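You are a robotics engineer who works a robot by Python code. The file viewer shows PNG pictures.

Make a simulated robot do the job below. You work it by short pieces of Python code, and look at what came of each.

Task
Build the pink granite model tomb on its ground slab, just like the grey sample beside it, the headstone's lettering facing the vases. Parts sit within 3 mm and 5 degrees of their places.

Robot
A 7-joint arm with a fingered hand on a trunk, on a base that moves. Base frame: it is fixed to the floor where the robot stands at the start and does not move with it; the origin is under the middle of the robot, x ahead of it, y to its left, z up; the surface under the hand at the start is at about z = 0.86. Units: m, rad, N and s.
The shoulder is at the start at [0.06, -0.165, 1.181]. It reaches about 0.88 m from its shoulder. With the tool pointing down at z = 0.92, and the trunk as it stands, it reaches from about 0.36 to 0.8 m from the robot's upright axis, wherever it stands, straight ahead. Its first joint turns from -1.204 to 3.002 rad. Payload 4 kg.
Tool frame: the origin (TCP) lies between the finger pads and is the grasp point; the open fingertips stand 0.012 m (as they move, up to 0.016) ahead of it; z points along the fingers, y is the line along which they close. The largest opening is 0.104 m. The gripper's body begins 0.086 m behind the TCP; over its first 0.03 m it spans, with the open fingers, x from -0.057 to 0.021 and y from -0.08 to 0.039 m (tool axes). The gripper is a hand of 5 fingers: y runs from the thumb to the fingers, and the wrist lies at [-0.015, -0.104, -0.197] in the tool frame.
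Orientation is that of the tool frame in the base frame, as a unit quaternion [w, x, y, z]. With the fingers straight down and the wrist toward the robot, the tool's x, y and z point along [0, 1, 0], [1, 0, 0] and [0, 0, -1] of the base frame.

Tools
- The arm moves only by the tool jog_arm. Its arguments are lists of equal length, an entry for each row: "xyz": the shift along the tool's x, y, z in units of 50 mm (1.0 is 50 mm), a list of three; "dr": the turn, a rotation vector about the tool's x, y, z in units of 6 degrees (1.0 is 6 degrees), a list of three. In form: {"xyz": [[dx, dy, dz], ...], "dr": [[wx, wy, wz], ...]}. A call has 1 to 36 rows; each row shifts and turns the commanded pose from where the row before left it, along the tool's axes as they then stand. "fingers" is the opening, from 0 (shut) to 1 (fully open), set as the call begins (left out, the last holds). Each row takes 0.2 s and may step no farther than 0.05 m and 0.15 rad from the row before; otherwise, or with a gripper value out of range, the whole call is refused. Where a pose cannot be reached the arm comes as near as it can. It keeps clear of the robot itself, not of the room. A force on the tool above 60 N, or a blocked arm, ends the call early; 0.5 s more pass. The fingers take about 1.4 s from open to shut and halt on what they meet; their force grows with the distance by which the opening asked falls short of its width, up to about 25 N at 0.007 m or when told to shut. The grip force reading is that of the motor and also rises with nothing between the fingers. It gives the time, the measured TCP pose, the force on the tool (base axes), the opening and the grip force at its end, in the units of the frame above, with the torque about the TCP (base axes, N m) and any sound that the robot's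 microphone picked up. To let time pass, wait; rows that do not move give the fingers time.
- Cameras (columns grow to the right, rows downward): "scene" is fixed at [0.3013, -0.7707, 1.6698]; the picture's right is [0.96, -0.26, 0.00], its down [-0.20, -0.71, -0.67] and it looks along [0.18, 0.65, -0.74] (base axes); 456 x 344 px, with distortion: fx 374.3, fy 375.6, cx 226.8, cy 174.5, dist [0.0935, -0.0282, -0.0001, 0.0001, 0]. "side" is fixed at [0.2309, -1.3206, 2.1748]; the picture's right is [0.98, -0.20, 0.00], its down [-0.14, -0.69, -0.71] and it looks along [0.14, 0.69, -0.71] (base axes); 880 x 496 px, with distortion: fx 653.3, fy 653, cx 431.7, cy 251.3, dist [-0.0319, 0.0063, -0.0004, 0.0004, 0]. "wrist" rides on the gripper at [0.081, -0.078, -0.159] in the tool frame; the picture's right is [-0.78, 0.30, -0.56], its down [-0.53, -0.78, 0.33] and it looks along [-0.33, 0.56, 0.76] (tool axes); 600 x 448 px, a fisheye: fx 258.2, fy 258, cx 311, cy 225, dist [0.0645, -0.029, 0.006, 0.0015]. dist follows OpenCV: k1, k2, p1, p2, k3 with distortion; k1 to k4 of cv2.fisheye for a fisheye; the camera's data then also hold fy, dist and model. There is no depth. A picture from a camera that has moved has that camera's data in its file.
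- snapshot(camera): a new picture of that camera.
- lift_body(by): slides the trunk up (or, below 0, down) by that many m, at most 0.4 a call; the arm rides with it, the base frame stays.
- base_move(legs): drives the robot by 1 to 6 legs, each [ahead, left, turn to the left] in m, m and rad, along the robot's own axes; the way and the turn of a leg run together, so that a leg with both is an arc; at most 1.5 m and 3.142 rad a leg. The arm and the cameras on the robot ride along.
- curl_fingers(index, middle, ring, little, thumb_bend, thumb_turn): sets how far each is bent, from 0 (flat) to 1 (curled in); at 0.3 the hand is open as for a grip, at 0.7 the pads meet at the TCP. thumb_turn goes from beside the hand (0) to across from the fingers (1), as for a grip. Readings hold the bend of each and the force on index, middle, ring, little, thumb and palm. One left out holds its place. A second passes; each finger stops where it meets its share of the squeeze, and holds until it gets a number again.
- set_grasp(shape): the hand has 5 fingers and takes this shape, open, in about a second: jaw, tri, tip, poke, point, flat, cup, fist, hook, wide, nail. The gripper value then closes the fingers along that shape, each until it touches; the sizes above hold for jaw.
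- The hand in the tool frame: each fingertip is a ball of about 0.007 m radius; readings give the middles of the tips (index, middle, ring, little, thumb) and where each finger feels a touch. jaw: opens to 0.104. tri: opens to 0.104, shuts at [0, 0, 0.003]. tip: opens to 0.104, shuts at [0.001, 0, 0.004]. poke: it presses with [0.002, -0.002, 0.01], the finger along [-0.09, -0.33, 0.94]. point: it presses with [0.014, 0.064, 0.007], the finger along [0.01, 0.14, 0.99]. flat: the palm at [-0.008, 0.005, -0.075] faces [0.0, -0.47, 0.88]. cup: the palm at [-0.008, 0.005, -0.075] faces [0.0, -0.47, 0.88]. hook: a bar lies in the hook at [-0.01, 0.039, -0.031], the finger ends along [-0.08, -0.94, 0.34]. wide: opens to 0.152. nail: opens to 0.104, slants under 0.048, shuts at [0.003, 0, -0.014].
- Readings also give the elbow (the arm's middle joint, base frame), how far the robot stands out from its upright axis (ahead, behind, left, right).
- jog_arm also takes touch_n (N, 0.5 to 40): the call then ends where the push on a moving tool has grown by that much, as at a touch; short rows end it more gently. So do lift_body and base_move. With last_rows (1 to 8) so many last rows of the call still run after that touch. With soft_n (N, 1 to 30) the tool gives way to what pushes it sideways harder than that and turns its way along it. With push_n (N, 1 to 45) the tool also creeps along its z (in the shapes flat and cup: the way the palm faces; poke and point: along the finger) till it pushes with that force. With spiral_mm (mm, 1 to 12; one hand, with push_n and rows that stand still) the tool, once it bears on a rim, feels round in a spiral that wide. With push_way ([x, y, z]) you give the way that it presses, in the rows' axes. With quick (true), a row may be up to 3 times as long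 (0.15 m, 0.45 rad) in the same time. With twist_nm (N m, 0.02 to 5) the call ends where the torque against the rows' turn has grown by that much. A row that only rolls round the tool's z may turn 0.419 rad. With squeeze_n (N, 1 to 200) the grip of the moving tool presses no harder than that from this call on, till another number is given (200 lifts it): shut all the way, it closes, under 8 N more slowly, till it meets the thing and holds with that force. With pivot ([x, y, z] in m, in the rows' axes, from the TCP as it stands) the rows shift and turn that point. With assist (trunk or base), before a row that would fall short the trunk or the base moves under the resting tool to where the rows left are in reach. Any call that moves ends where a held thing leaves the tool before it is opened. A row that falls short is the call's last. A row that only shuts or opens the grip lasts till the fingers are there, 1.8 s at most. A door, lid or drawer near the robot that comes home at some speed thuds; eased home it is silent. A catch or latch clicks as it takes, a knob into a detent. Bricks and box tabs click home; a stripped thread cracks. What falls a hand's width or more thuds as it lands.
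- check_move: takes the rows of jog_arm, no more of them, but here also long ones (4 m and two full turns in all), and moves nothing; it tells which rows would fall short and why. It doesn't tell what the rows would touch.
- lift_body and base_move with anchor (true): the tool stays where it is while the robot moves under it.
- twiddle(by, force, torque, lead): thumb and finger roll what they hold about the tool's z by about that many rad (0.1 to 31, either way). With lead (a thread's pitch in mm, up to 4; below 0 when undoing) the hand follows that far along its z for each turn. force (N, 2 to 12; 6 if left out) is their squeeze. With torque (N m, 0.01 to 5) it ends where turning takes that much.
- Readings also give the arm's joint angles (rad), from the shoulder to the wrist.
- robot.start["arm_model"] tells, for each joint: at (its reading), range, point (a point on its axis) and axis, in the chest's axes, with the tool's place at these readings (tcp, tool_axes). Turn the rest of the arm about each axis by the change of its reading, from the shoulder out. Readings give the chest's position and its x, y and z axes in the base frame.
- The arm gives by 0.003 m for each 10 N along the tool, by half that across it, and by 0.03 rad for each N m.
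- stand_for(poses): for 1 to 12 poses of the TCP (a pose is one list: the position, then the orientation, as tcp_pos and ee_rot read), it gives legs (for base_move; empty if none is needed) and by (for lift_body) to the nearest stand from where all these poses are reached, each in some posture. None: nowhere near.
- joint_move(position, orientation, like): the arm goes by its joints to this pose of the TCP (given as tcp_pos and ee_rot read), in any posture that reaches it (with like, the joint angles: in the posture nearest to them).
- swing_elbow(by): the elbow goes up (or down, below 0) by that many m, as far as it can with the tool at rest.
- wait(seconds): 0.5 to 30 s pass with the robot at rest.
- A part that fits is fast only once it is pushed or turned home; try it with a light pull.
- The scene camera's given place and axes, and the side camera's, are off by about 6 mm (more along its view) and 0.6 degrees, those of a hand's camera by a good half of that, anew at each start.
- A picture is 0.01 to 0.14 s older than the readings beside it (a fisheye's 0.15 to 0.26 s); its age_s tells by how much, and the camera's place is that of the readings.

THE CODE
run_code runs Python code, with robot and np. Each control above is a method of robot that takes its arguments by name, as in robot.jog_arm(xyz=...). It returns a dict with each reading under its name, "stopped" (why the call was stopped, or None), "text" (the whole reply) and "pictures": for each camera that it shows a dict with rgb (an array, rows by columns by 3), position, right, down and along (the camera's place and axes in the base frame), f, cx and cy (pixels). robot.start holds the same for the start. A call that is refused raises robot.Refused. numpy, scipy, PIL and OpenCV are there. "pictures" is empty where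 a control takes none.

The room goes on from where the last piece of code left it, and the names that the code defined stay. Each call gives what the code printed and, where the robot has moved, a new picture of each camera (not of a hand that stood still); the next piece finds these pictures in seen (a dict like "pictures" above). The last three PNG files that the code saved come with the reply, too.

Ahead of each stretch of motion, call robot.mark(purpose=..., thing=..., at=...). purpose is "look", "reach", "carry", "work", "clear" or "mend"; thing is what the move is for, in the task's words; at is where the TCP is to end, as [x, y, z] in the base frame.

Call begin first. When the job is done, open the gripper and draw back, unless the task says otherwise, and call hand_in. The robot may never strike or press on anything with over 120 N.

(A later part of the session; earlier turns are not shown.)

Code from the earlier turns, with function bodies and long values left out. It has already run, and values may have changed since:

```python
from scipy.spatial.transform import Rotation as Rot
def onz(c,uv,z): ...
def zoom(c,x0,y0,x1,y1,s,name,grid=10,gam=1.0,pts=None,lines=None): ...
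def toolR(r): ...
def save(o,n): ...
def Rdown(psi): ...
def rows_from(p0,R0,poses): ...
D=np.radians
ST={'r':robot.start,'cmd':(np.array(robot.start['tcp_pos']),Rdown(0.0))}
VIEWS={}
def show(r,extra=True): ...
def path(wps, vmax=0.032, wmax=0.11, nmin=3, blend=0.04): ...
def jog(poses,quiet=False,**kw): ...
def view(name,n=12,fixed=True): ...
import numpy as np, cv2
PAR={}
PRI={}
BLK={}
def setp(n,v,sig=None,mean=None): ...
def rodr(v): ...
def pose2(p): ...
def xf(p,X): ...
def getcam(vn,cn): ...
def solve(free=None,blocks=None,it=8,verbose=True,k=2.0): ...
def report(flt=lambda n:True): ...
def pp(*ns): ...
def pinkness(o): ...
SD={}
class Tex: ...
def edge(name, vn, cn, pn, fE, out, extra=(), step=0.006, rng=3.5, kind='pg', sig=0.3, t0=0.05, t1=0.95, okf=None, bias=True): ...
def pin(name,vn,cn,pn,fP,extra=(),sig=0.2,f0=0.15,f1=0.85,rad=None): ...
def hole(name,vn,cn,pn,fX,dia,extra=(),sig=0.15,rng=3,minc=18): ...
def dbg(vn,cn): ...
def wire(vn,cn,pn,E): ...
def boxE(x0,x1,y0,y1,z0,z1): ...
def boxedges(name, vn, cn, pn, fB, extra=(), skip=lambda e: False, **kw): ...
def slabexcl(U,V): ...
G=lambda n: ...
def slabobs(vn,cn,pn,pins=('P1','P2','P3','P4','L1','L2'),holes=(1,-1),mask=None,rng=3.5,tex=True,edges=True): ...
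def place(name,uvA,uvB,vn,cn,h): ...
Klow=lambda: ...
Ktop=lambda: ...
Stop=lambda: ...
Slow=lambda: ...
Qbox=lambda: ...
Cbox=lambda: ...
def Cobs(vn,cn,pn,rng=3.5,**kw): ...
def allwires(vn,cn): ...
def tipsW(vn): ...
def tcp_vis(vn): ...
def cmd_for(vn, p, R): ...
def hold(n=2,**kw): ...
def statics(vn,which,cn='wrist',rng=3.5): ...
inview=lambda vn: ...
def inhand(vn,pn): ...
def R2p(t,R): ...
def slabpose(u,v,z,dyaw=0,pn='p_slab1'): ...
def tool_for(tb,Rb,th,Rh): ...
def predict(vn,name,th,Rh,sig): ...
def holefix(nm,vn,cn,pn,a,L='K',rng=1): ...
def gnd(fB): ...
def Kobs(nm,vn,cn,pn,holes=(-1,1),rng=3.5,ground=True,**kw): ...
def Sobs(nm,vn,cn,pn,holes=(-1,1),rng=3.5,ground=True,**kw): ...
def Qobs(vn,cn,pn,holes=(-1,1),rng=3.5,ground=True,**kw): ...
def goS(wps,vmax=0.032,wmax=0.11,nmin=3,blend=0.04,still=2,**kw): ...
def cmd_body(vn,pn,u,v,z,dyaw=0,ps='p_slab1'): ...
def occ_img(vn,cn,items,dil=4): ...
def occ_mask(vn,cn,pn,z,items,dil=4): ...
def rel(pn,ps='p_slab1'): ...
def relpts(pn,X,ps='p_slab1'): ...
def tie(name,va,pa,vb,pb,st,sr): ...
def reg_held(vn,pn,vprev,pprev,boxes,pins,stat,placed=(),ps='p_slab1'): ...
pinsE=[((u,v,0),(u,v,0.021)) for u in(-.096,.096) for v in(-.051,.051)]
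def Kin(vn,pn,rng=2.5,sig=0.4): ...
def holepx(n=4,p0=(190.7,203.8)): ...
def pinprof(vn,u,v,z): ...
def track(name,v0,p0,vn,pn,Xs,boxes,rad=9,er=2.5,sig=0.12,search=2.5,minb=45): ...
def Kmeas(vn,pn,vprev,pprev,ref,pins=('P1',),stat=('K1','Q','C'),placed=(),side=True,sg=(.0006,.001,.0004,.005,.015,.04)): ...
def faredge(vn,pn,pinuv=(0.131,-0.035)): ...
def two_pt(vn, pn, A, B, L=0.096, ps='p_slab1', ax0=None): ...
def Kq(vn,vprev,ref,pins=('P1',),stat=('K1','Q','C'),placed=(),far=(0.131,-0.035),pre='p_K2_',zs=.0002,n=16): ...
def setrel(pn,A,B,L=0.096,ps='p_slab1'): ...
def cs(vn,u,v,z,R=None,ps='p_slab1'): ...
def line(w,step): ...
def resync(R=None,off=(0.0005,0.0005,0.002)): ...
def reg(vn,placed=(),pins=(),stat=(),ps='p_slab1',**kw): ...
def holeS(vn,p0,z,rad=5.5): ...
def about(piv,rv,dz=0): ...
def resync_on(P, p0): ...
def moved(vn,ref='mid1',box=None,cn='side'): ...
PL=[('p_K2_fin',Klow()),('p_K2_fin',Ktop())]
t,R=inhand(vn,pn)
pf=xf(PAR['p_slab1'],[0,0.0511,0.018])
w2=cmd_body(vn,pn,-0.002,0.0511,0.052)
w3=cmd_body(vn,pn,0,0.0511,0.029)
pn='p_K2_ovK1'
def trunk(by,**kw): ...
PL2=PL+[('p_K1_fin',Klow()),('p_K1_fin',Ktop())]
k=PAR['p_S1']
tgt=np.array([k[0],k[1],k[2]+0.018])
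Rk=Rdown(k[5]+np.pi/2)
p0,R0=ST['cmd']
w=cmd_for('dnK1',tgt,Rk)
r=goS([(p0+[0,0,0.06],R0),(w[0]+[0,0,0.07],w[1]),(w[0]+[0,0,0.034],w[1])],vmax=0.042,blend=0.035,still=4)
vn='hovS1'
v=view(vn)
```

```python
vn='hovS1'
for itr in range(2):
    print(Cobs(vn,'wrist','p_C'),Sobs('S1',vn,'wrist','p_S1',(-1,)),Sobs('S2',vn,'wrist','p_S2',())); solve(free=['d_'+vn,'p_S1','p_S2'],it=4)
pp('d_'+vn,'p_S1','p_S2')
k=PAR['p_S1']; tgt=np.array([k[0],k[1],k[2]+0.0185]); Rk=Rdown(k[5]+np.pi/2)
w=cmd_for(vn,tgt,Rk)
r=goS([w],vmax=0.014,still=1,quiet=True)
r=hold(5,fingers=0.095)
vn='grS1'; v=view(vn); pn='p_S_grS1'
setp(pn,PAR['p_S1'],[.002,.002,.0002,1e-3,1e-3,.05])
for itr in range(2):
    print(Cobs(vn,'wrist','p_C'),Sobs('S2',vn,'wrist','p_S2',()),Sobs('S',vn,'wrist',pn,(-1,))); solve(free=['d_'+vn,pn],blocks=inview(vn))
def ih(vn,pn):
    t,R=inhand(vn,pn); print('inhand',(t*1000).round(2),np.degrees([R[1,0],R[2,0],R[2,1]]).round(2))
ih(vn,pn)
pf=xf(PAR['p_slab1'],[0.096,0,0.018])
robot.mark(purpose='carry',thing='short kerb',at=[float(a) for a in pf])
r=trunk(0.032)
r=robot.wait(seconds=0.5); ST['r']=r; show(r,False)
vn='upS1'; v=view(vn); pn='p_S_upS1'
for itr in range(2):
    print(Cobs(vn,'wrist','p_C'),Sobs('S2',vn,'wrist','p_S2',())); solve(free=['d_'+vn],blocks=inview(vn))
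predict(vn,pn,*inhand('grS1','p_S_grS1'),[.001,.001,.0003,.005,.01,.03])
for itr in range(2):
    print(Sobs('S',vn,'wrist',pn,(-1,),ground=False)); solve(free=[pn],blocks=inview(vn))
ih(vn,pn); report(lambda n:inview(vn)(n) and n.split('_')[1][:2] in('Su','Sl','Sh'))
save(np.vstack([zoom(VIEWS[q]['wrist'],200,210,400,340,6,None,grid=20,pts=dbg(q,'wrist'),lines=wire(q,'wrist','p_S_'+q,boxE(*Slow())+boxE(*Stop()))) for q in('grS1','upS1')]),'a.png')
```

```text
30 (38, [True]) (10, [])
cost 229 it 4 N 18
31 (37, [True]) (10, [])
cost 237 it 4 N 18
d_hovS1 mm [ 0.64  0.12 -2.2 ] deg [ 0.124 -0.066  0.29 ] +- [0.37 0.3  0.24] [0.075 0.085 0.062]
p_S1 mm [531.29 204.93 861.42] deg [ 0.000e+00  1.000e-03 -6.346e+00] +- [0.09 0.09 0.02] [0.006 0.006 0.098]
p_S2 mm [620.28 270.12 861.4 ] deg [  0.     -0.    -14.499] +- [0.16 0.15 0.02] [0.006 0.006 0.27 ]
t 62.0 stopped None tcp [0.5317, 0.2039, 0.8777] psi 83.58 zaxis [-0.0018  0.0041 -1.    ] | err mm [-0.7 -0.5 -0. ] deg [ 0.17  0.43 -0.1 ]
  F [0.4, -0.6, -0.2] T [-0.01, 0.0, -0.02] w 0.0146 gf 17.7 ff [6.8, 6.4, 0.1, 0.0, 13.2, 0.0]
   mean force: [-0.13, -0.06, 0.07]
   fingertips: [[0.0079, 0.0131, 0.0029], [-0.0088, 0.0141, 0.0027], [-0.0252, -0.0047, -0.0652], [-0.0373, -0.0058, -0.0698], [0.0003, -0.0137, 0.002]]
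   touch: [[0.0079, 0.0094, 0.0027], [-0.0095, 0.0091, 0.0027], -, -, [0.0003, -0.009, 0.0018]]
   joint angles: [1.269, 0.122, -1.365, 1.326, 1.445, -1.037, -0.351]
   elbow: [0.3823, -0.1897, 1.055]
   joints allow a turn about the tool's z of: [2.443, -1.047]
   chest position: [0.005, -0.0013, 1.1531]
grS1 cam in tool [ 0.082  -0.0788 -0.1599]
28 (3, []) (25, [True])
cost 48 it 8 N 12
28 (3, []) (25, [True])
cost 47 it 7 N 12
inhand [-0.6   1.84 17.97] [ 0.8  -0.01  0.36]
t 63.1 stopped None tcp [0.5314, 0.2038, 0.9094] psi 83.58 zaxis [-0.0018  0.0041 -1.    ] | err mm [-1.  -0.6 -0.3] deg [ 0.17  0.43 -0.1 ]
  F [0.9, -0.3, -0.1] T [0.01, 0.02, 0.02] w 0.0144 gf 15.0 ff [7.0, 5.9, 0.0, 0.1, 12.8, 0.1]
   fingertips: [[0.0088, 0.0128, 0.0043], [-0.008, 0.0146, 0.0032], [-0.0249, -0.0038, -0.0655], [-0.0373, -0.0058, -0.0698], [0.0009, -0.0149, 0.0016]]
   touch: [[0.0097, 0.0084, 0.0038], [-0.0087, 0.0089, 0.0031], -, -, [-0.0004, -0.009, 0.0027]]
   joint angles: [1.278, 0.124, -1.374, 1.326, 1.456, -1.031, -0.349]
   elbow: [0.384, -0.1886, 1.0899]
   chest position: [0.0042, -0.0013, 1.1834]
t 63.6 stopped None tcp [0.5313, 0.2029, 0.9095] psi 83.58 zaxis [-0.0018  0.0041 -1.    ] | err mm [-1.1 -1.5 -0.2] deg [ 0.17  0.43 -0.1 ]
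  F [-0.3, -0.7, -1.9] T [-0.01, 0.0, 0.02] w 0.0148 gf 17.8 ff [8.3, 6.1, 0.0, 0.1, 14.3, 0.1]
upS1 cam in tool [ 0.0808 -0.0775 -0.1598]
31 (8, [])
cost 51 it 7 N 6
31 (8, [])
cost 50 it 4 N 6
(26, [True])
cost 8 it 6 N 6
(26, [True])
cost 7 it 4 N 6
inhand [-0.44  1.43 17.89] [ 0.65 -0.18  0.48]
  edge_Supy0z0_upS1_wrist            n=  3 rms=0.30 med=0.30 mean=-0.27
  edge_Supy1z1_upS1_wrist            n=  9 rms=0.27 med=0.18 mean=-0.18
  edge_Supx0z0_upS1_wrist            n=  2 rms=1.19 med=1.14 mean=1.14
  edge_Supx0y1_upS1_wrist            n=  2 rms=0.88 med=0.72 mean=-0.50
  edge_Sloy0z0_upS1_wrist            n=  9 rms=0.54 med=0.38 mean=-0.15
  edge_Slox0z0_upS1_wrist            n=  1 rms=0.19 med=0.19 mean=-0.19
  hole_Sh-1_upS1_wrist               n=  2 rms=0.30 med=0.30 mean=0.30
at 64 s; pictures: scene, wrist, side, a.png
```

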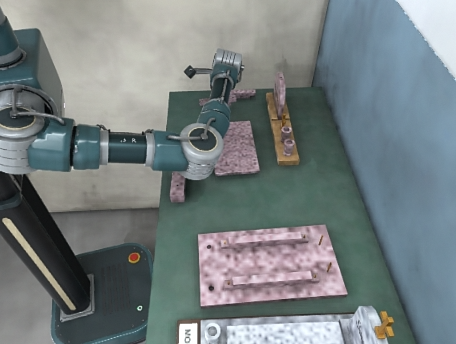

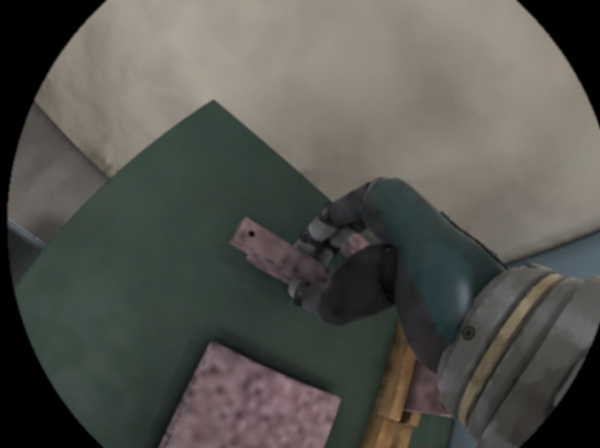

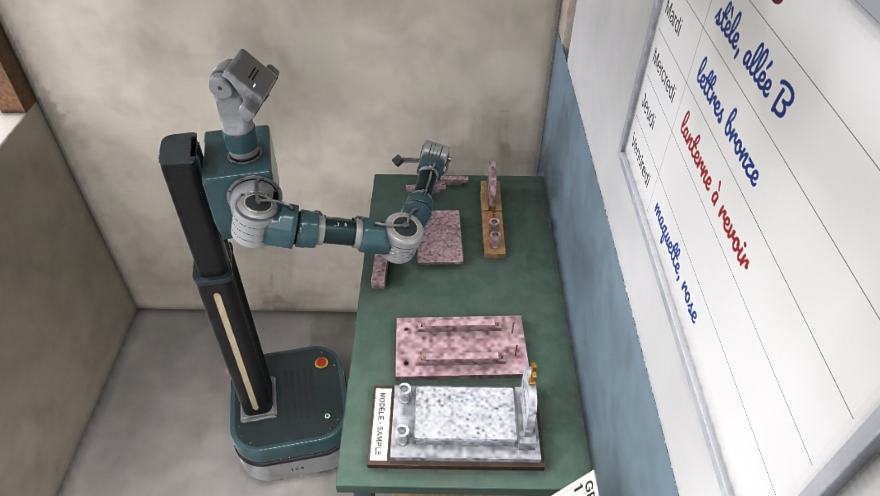

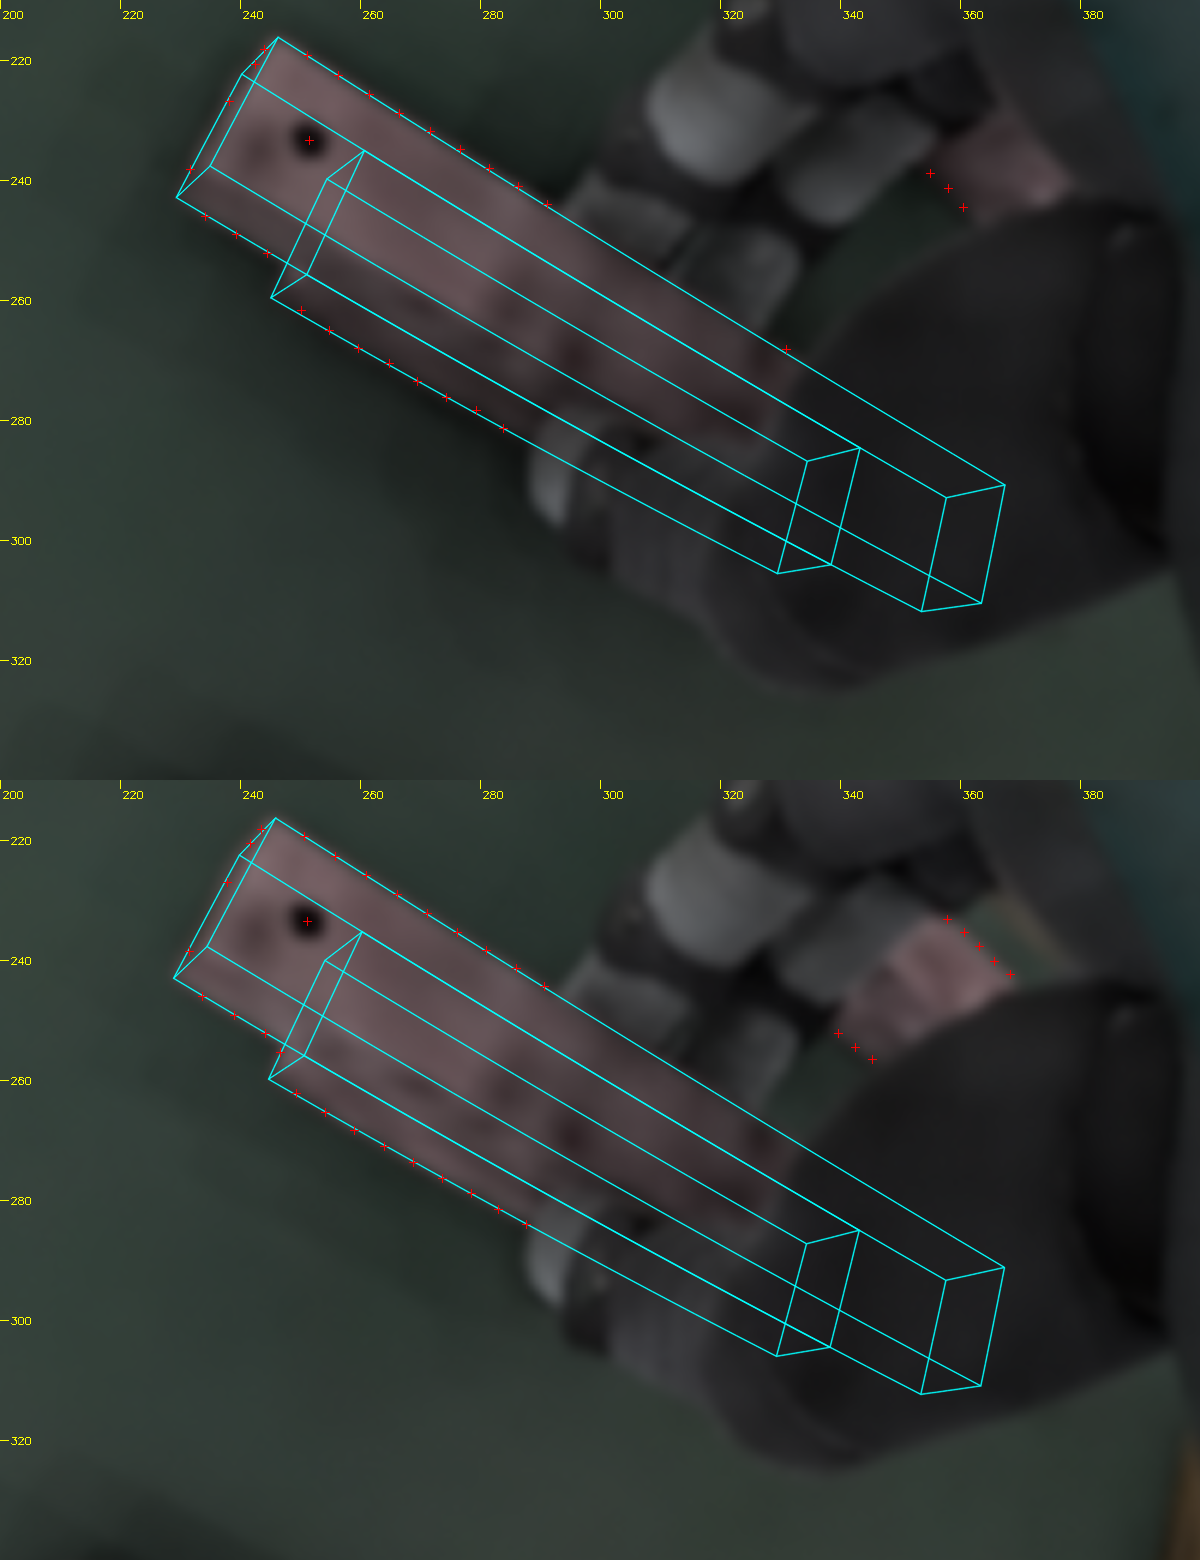

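```python
vn='upS1';pn='p_S_upS1'
p0,R0=ST['cmd']
w2=cmd_body(vn,pn,0.096,0,0.058,D(-90)); w3=cmd_body(vn,pn,0.0965,0,0.0175,D(-90))
rv=Rot.from_matrix(w2[1]@R0.T).as_rotvec()
wps=[(p0+[0,-0.03,0.04],rodr(rv*0.03)@R0),(np.array([0.545,-0.15,0.958]),rodr(rv*0.65)@R0),w2,w3]
P=path(wps,0.04,0.11,3,0.03); xyz,dr=rows_from(*ST['cmd'],P); print(len(P),robot.check_move(xyz=xyz,dr=dr)['text'][:200])
r=jog(P+[P[-1]]*5)
vn='ovS1'; v=view(vn,16)
zoom(v['wrist'],100,100,460,400,3.5,'a.png',grid=20)
save(np.vstack([zoom(v['side'],470,305,530,375,10,None),zoom(v['scene'],280,220,340,290,10,None)]),'b.png')
```

```text
20 every row is in reach
fingertips at the last pose, as now bent (base frame): [[0.613, -0.383, 0.905], [0.611, -0.401, 0.906], [0.59, -0.413, 0.975], [0.586, -0.424, 0.979], [0.585, -0.387, 0.907]]
t 68.7 stopped None tcp [0.6005, -0.3887, 0.9111] psi -10.87 zaxis [ 0.0044  0.001  -1.    ] | err mm [ 1.7 -1.   1.5] deg [ 0.27 -0.26  0.03]
  F [1.1, -0.4, 2.7] T [0.07, 0.07, 0.05] w 0.0142 gf 15.2 ff [8.2, 6.3, 0.0, 0.1, 14.5, 0.0]
   mean force: [-0.16, -1.13, 2.27]
   fingertips: [[0.0095, 0.012, 0.0045], [-0.0091, 0.0146, 0.0043], [-0.0249, -0.0038, -0.0655], [-0.0373, -0.0058, -0.0698], [-0.0011, -0.0141, 0.0015]]
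   touch: [[0.0075, 0.0086, 0.0041], [-0.0083, 0.0093, 0.0031], -, -, [-0.0002, -0.0096, 0.004]]
   joint angles: [1.168, 1.218, -1.269, 1.609, 1.023, -0.969, 0.709]
   elbow: [0.1888, -0.4767, 1.1372]
   joints allow a turn about the tool's z of: [2.618, -1.92]
   chest position: [0.0022, -0.0042, 1.1844]
ovS1 cam in tool [ 0.0827 -0.0798 -0.1595]
at 69 s; pictures: scene, wrist, side, a.png, b.png
```

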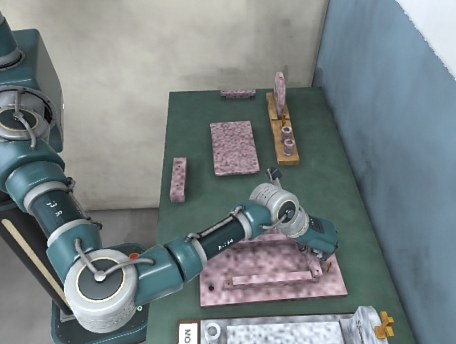

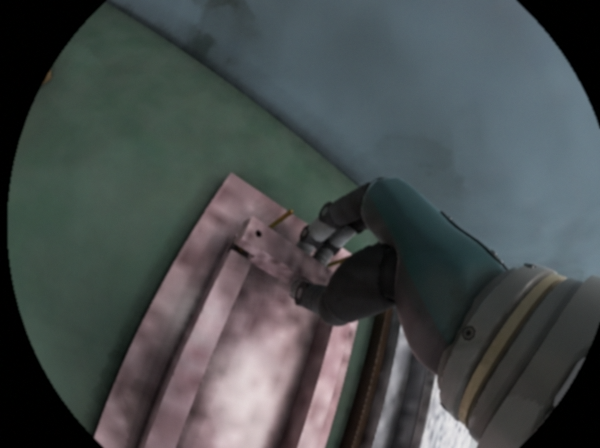

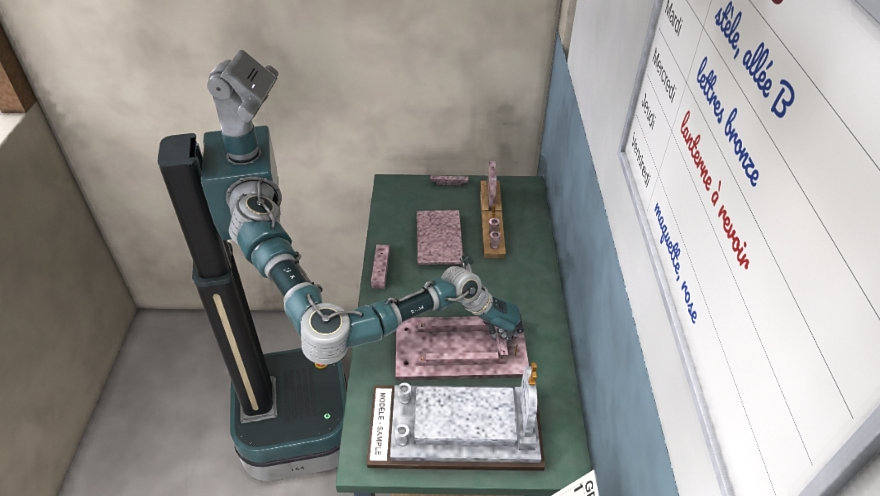

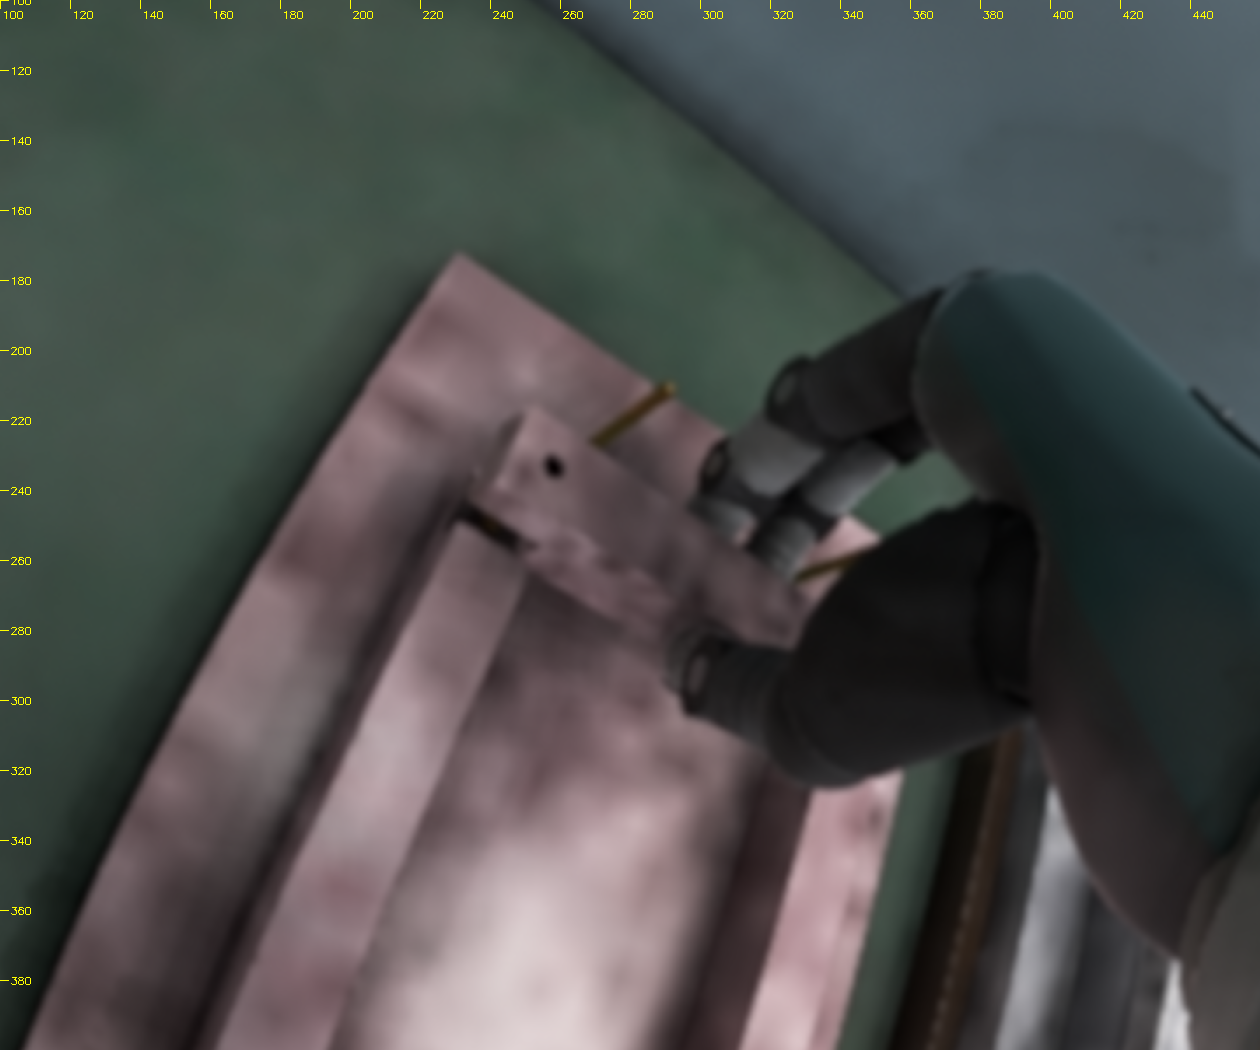

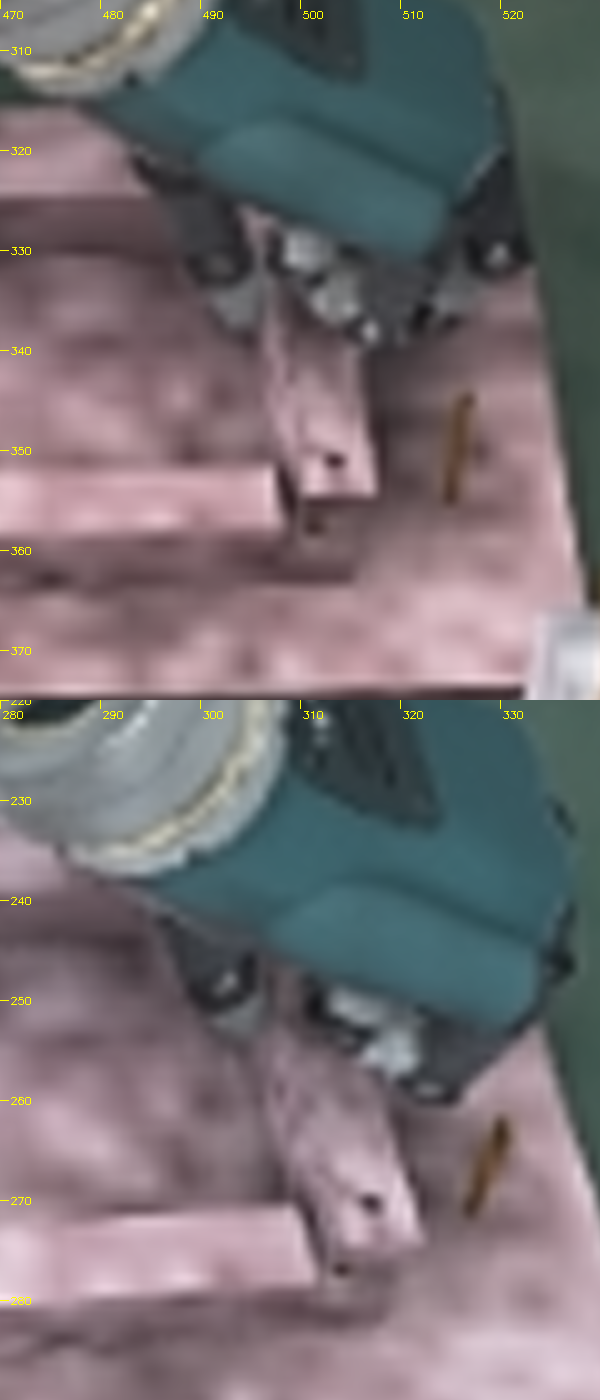

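```python
vn='ovS1'; pn='p_S_ovS1'
def regS(vn,pn,vprev,pprev,boxes,placed,pins=(),stat=(),holes=(),ps='p_slab1'):
    for k in [k for k in BLK if inview(vn)(k)]: BLK.pop(k)
    th,Rh=inhand(vprev,pprev); getcam(vn,'wrist')
    for itr in range(3):
        predict(vn,pn,th,Rh,[.01,.01,.01,.1,.1,.1])
        mk=occ_mask(vn,'wrist',ps,0,[(pn,b()) for b in boxes]+list(placed),5)
        o=slabobs(vn,'wrist',ps,pins=pins,mask=mk,holes=holes); statics(vn,list(stat))
        for f_ in EXTRA: f_(vn)
        solve(free=['d_'+vn],blocks=inview(vn),verbose=False)
    print(o); predict(vn,pn,th,Rh,[.01,.01,.01,.1,.1,.1]); pp('d_'+vn)
    pa,Ra=tcp_vis(vn); ts,Rs=pose2(PAR[ps]); pc,Rc=VIEWS[vn]['cmd']; print('tcp in slab',((pa-ts)@Rs*1000).round(1),'tcp-cmd',((pa-pc)*1000).round(2))
EXTRA=[]
regS(vn,pn,'upS1','p_S_upS1',[Slow,Stop],PL2,pins=('L1','L2'))
report(inview(vn))
SP=[(-.0511,0,.012),(0,0,0),(.0511,0,.012)]
print('if unslipped',(relpts(pn,SP)*1000).round(2).tolist())
def Sholes(vn,pn,rngw=2,rngf=1,fixed=('scene','side'),far=1):
    o=[hole('Sh-1',vn,'wrist',pn,lambda:(-G('slab')[3],0,G('K')[2]),0.0045,['g_K','g_slab'],rng=rngw)]
    for cn in fixed: o.append(hole('Sh%d'%far,vn,cn,pn,lambda:(far*G('slab')[3],0,G('K')[2]),0.0045,['g_K','g_slab'],rng=rngf,sig=0.2))
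    return [None if q is None else q[:2].round(2).tolist() for q in o]
PRI[pn]=(PAR[pn].copy(),np.array([.001,.003,.002,.01,.2,.05])); PAR[pn][4]+=D(7)
for itr in range(2):
    print(Sholes(vn,pn,5,1.2)); solve(free=[pn],blocks=inview(vn))
print('FIT',(relpts(pn,SP)*1000).round(2).tolist(),np.degrees(rel(pn)[3:]).round(2)); ih(vn,pn)
print('low corners',(relpts(pn,[(-.0416,-.009,0),(.0416,-.009,0),(.06,-.009,.012)])*1000).round(1).tolist())
def placedwires(vn,cn,items): return sum([wire(vn,cn,p,boxE(*b)) for p,b in items],[])
zoom(VIEWS[vn]['wrist'],200,160,400,340,6,'a.png',grid=20,pts=dbg(vn,'wrist'),lines=placedwires(vn,'wrist',PL2+[(pn,Slow()),(pn,Stop())]))
```

```text
(18, 41, 2)
d_ovS1 mm [-0.77 -0.28 -1.44] deg [-0.16   0.145 -0.131] +- [0.28 0.24 0.14] [0.061 0.069 0.034]
tcp in slab [94.7  4.3 35.4] tcp-cmd [-0.88  1.61  2.89]
  tex_slab_ovS1_wrist                n= 36 rms=2.23 med=1.32 mean=0.00
  edge_slaby0z1_ovS1_wrist           n= 12 rms=0.54 med=0.52 mean=0.45
  edge_slaby1z1_ovS1_wrist           n= 21 rms=0.42 med=0.30 mean=0.24
  edge_slabx1z1_ovS1_wrist           n=  8 rms=0.33 med=0.30 mean=-0.10
  pin_L1_ovS1_wrist                  n=  7 rms=0.47 med=0.25 mean=0.27
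  pin_L2_ovS1_wrist                  n=  3 rms=0.86 med=0.76 mean=-0.71
if unslipped [[96.33, 54.97, 29.23], [96.21, 3.8, 17.5], [96.22, -47.23, 29.77]]
[[258.12, 233.29], [317.09, 270.35], [503.44, 351.1]]
cost 2 it 5 N 6
[[258.11, 233.3], [317.12, 270.4], [503.43, 351.1]]
cost 2 it 3 N 6
FIT [[95.69, 53.71, 35.85], [96.88, 4.45, 17.77], [98.33, -47.71, 23.51]] [ -0.43   6.93 -88.51]
inhand [ 0.21  2.1  17.63] [2.17 7.04 0.58]
low corners [[86.8, 45.5, 22.9], [89.0, -37.1, 12.8], [89.6, -56.8, 22.5]]
at 69 s; pictures: a.png
```

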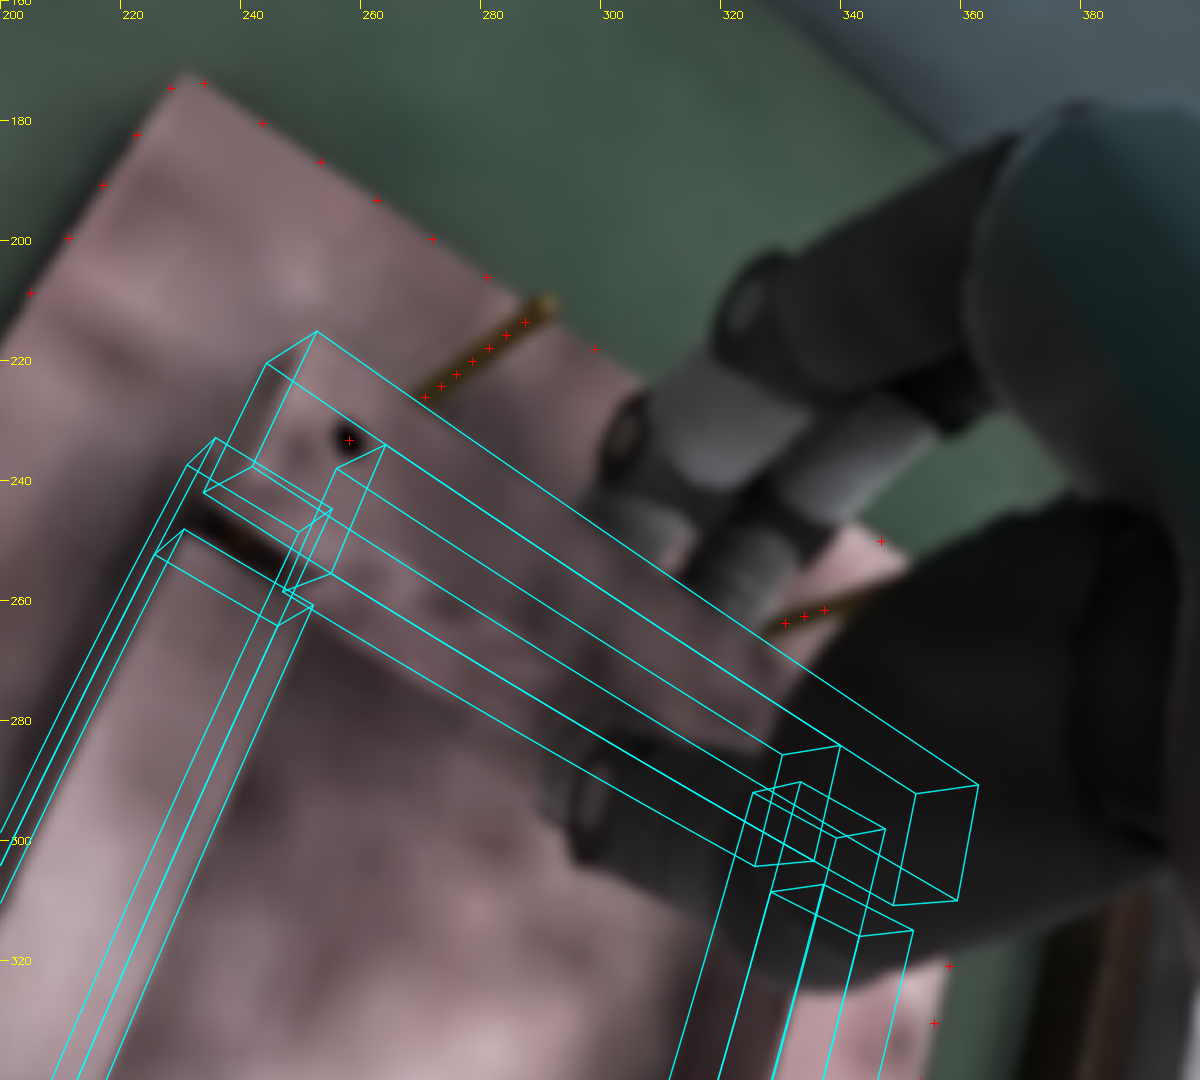

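```python
robot.mark(purpose='mend',thing='short kerb',at=[float(a) for a in xf(PAR['p_slab1'],[0.096,0,0.046])])
vn='ovS1'; pn='p_S_ovS1'; p0,R0=ST['cmd']
th,Rh=inhand(vn,pn); Rh2=rodr(Rot.from_matrix(inhand('upS1','p_S_upS1')[1]@Rh.T).as_rotvec()*[0,0.15,0.6])@Rh
w=cmd_for(vn,*tool_for(*slabpose(0.0972,0,0.0275,D(-90)),th,Rh2))
r=goS([(p0+[0,0,0.008],R0),w],vmax=0.005,wmax=0.035,blend=0.003,still=5)
vn='ovS1b'; pn='p_S_'+vn; v=view(vn,16)
SX=[(-.04,0,.024),(-.025,0,.024),(-.01,0,.024),(.012,0.002,.024)]
def Sq(vn,vprev,ref,placed,pins=('L1','L2'),sg=(.0006,.0006,.0004,.005,.04,.04),fixed=('scene','side'),holes=(),far=1):
    if vn not in VIEWS: view(vn,16)
    pn='p_S_'+vn
    regS(vn,pn,vprev,'p_S_'+vprev,[Slow,Stop],placed,pins=pins,holes=holes)
    PRI[pn]=(PAR[pn].copy(),np.array(sg))
    for itr in range(3):
        o=Sholes(vn,pn,4 if itr==0 else 2,1.2,fixed,far); solve(free=[pn],blocks=inview(vn),verbose=False)
        t=track('S',ref,'p_S_'+ref,vn,pn,SX,[Slow,Stop],sig=0.2,minb=35); solve(free=[pn],blocks=inview(vn),verbose=False)
    print(o,{n.replace('_'+vn,''):b[1]().round(1).tolist() for n,b in BLK.items() if inview(vn)(n) and n.startswith(('hole_S','trk'))})
    print('FIT',(relpts(pn,SP)*1000).round(2).tolist(),np.degrees(rel(pn)[3:]).round(2),np.degrees(SD[pn][3:]).round(2)); ih(vn,pn)
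    zoom(VIEWS[vn]['wrist'],200,160,400,340,6,'a.png',grid=20,pts=dbg(vn,'wrist'),lines=placedwires(vn,'wrist',list(placed)+[(pn,Slow()),(pn,Stop())]))
Sq(vn,'ovS1','upS1',PL2)
save(np.hstack([zoom(v['side'],480,320,520,370,14,None,lines=placedwires(vn,'side',[(pn,Slow()),(pn,Stop())])),zoom(v['scene'],290,240,330,290,14,None,lines=placedwires(vn,'scene',[(pn,Slow()),(pn,Stop())]))]),'b.png')
```

```text
t 71.2 stopped None tcp [0.5992, -0.3918, 0.9192] psi -11.26 zaxis [-0.009  -0.1056 -0.9944] | err mm [ 0.7 -1.5 -0.1] deg [-0.01 -0.08  0.19]
  F [1.0, -0.6, -1.0] T [-0.01, 0.01, -0.03] w 0.0142 gf 15.9 ff [7.8, 6.2, 0.0, 0.0, 13.9, 0.0]
   mean force: [0.07, -0.36, -1.24]
   fingertips: [[0.0084, 0.0124, 0.0037], [-0.0086, 0.0146, 0.0031], [-0.0249, -0.0038, -0.0655], [-0.0373, -0.0058, -0.0698], [0.0006, -0.0132, 0.0024]]
   touch: [[0.0095, 0.0076, 0.0031], [-0.0094, 0.0092, 0.0031], -, -, [0.0008, -0.0089, 0.003]]
   joint angles: [1.192, 1.199, -1.278, 1.641, 0.918, -1.063, 0.738]
   elbow: [0.1943, -0.4765, 1.1345]
   joints allow a turn about the tool's z of: [2.618, -2.094]
   chest position: [0.0035, -0.0052, 1.1837]
ovS1b cam in tool [ 0.081  -0.0784 -0.1593]
(19, 22, 2)
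d_ovS1b mm [-1.83 -1.02 -2.11] deg [-0.135  0.084 -0.177] +- [0.29 0.3  0.16] [0.077 0.07  0.037]
tcp in slab [95.5  1.4 42.9] tcp-cmd [-0.39  1.25  0.8 ]
[[252.04, 234.16], [318.21, 266.7], [503.46, 346.66]] {'hole_Sh-1_wrist': [-0.1, 0.0], 'hole_Sh1_scene': [-0.4, 0.2], 'hole_Sh1_side': [0.8, 0.2], 'trk_S0_wrist': [1.1, 0.4], 'trk_S1_wrist': [0.0, -0.0], 'trk_S2_wrist': [0.0, -1.6], 'trk_S3_wrist': [-0.1, 0.2]}
FIT [[96.14, 51.62, 33.8], [96.85, -0.19, 25.37], [97.59, -50.33, 40.88]] [ -0.1   -3.97 -89.19] [0.28 0.57 0.31]
inhand [ 0.31  1.24 17.65] [1.93 2.13 0.52]
at 71 s; pictures: scene, wrist, side, a.png, b.png
```

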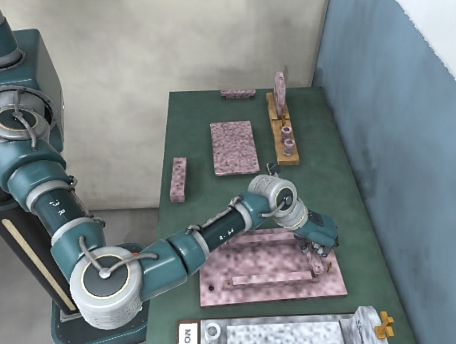

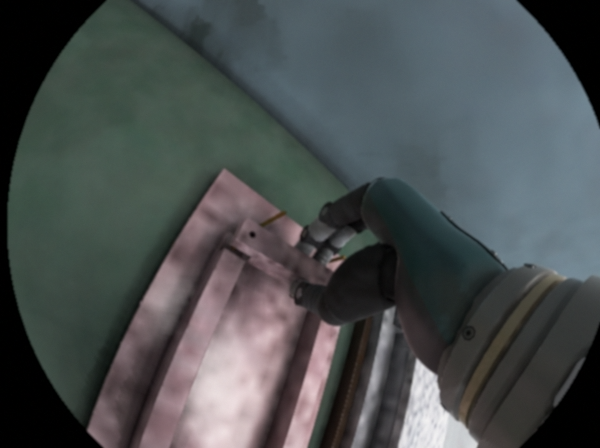

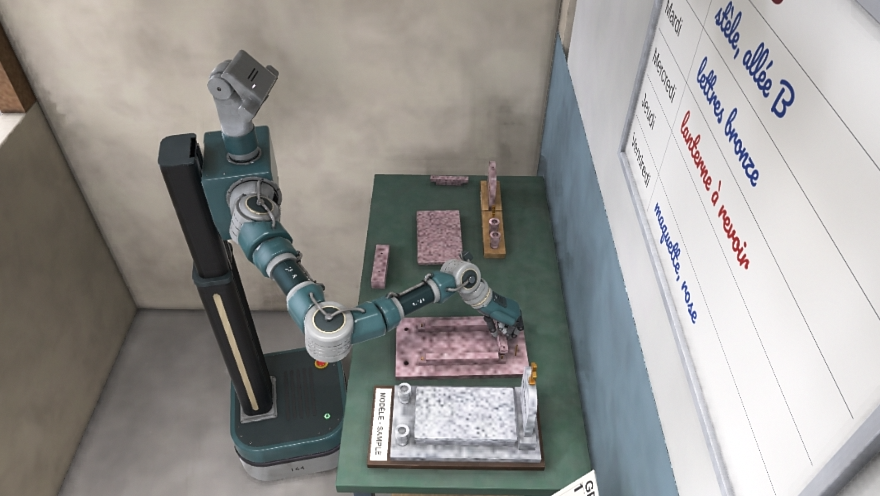

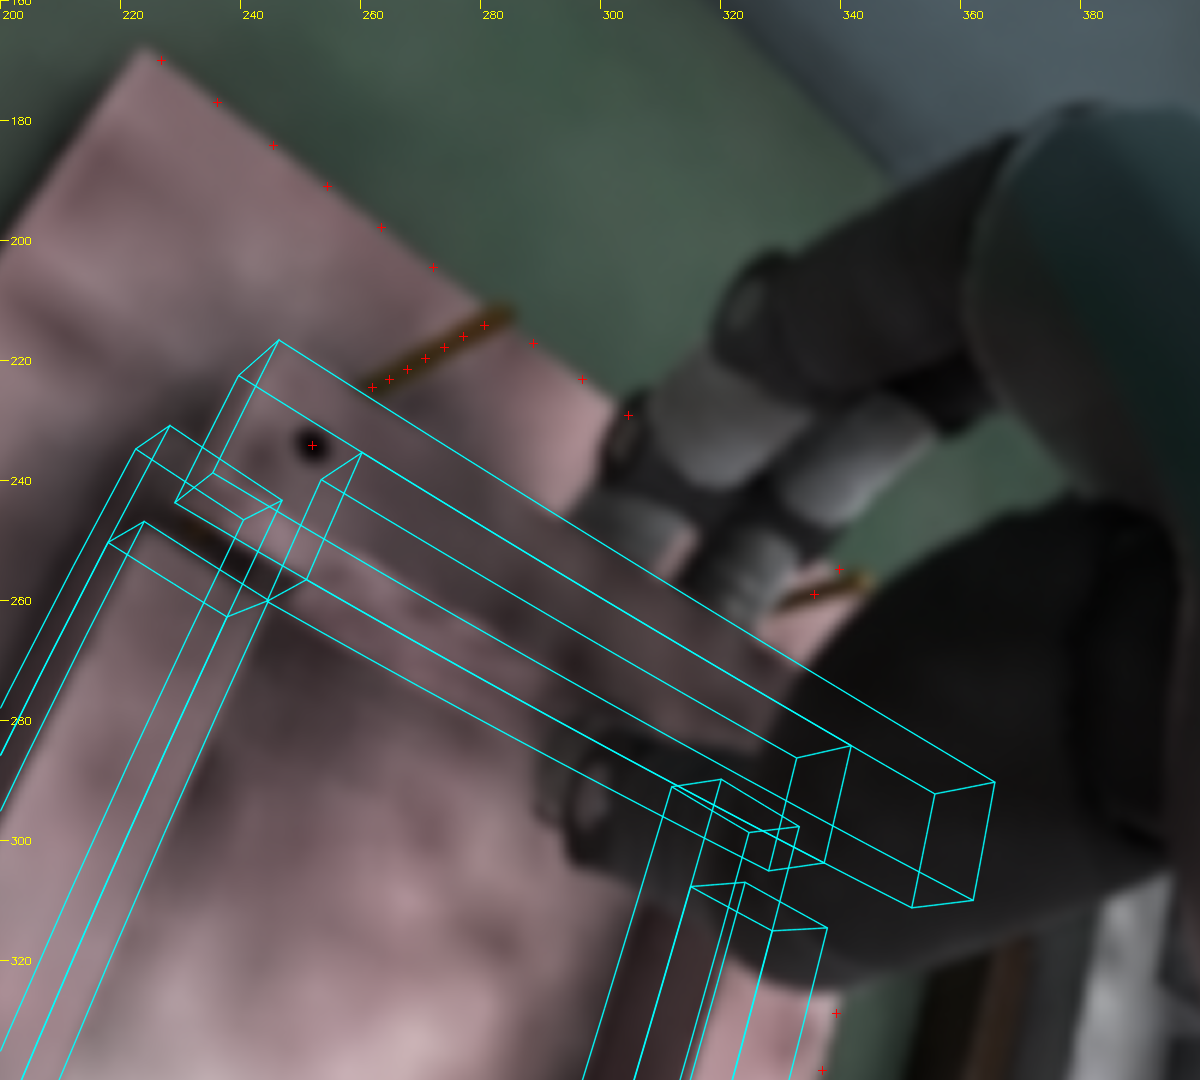

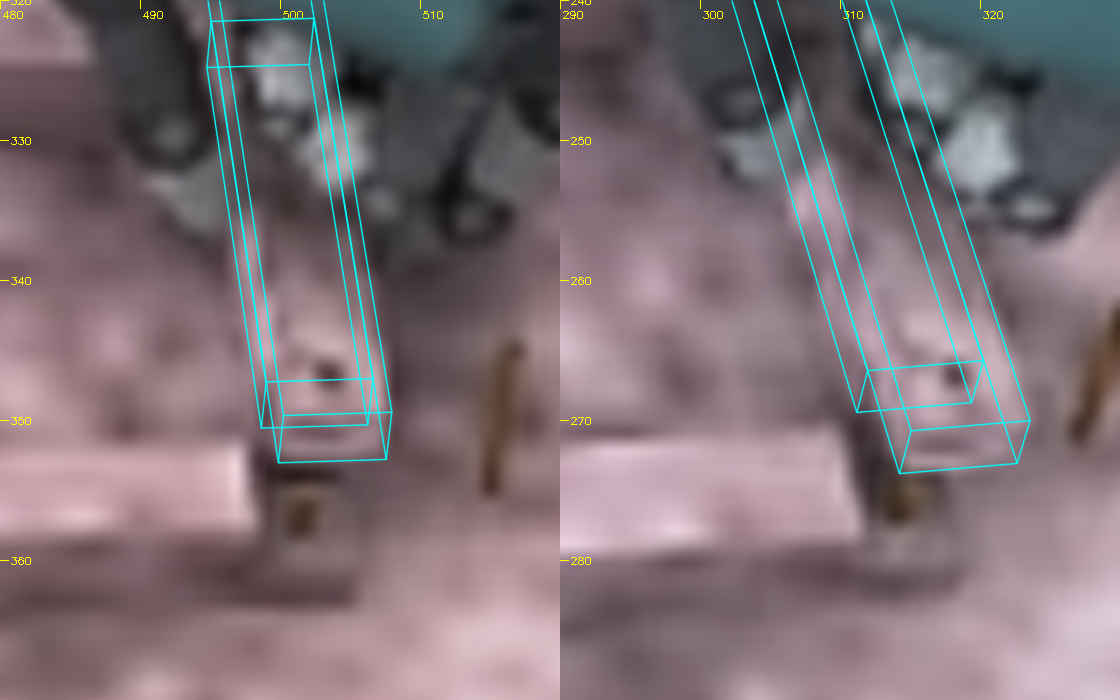

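```python
robot.mark(purpose='carry',thing='short kerb',at=[float(a) for a in pf])
vn='ovS1b'; pn='p_S_'+vn
w1=cmd_body(vn,pn,0.0972,0,0.024,D(-90)); w2=cmd_body(vn,pn,0.0968,0,0.0160,D(-90))
r=goS([w1,w2],vmax=0.004,wmax=0.03,blend=0.002,still=5)
Sq('ovS1c','ovS1b','upS1',PL2,sg=(.0004,.0004,.0003,.005,.01,.02))
vn='ovS1c';pn='p_S_'+vn;v=VIEWS[vn]
save(np.hstack([zoom(v['side'],480,320,520,370,14,None,lines=placedwires(vn,'side',[(pn,Slow()),(pn,Stop())])),zoom(v['scene'],290,240,330,290,14,None,lines=placedwires(vn,'scene',[(pn,Slow()),(pn,Stop())]))]),'b.png')
```

```text
t 74.0 stopped None tcp [0.5989, -0.3926, 0.9097] psi -12.01 zaxis [ 0.0046 -0.0375 -0.9993] | err mm [ 0.7 -1.3 -0.3] deg [-0.   -0.15  0.3 ]
  F [0.1, -0.7, -0.9] T [0.01, 0.0, -0.03] w 0.0142 gf 15.7 ff [7.8, 5.9, 0.0, 0.0, 13.6, 0.0]
   mean force: [0.06, -0.01, -1.45]
   fingertips: [[0.0084, 0.0124, 0.0037], [-0.0092, 0.0125, 0.003], [-0.0249, -0.0038, -0.0655], [-0.0373, -0.0058, -0.0698], [0.0005, -0.0156, 0.0031]]
   touch: [[0.0092, 0.0077, 0.0035], [-0.0097, 0.0093, 0.0027], -, -, [0.0004, -0.0103, 0.0029]]
   joint angles: [1.161, 1.215, -1.265, 1.621, 0.965, -0.993, 0.744]
   elbow: [0.1892, -0.4773, 1.1371]
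   joints allow a turn about the tool's z of: [2.618, -1.92]
   chest position: [0.0035, -0.0052, 1.1837]
ovS1c cam in tool [ 0.0821 -0.0784 -0.1597]
(17, 41, 2)
d_ovS1c mm [-0.71 -1.01 -0.93] deg [-0.193  0.105 -0.092] +- [0.29 0.23 0.14] [0.06  0.073 0.034]
tcp in slab [96.2  0.5 33.7] tcp-cmd [0.41 1.19 0.83]
[[251.96, 232.34], [316.56, 270.07], [502.54, 350.38]] {'hole_Sh-1_wrist': [0.2, 0.4], 'hole_Sh1_scene': [-0.1, 0.1], 'hole_Sh1_side': [0.3, -0.3], 'trk_S0_wrist': [-0.9, -0.9], 'trk_S1_wrist': [0.3, 0.7], 'trk_S2_wrist': [0.5, -1.1], 'trk_S3_wrist': [-0.1, -0.0]}
FIT [[98.72, 51.58, 27.73], [97.39, 0.45, 15.91], [96.05, -50.58, 28.1]] [ 1.00e-02 -2.10e-01 -9.15e+01] [0.28 0.37 0.23]
inhand [ 0.66  1.02 17.74] [0.23 1.87 0.54]
at 74 s; pictures: scene, wrist, side, a.png, b.png
```

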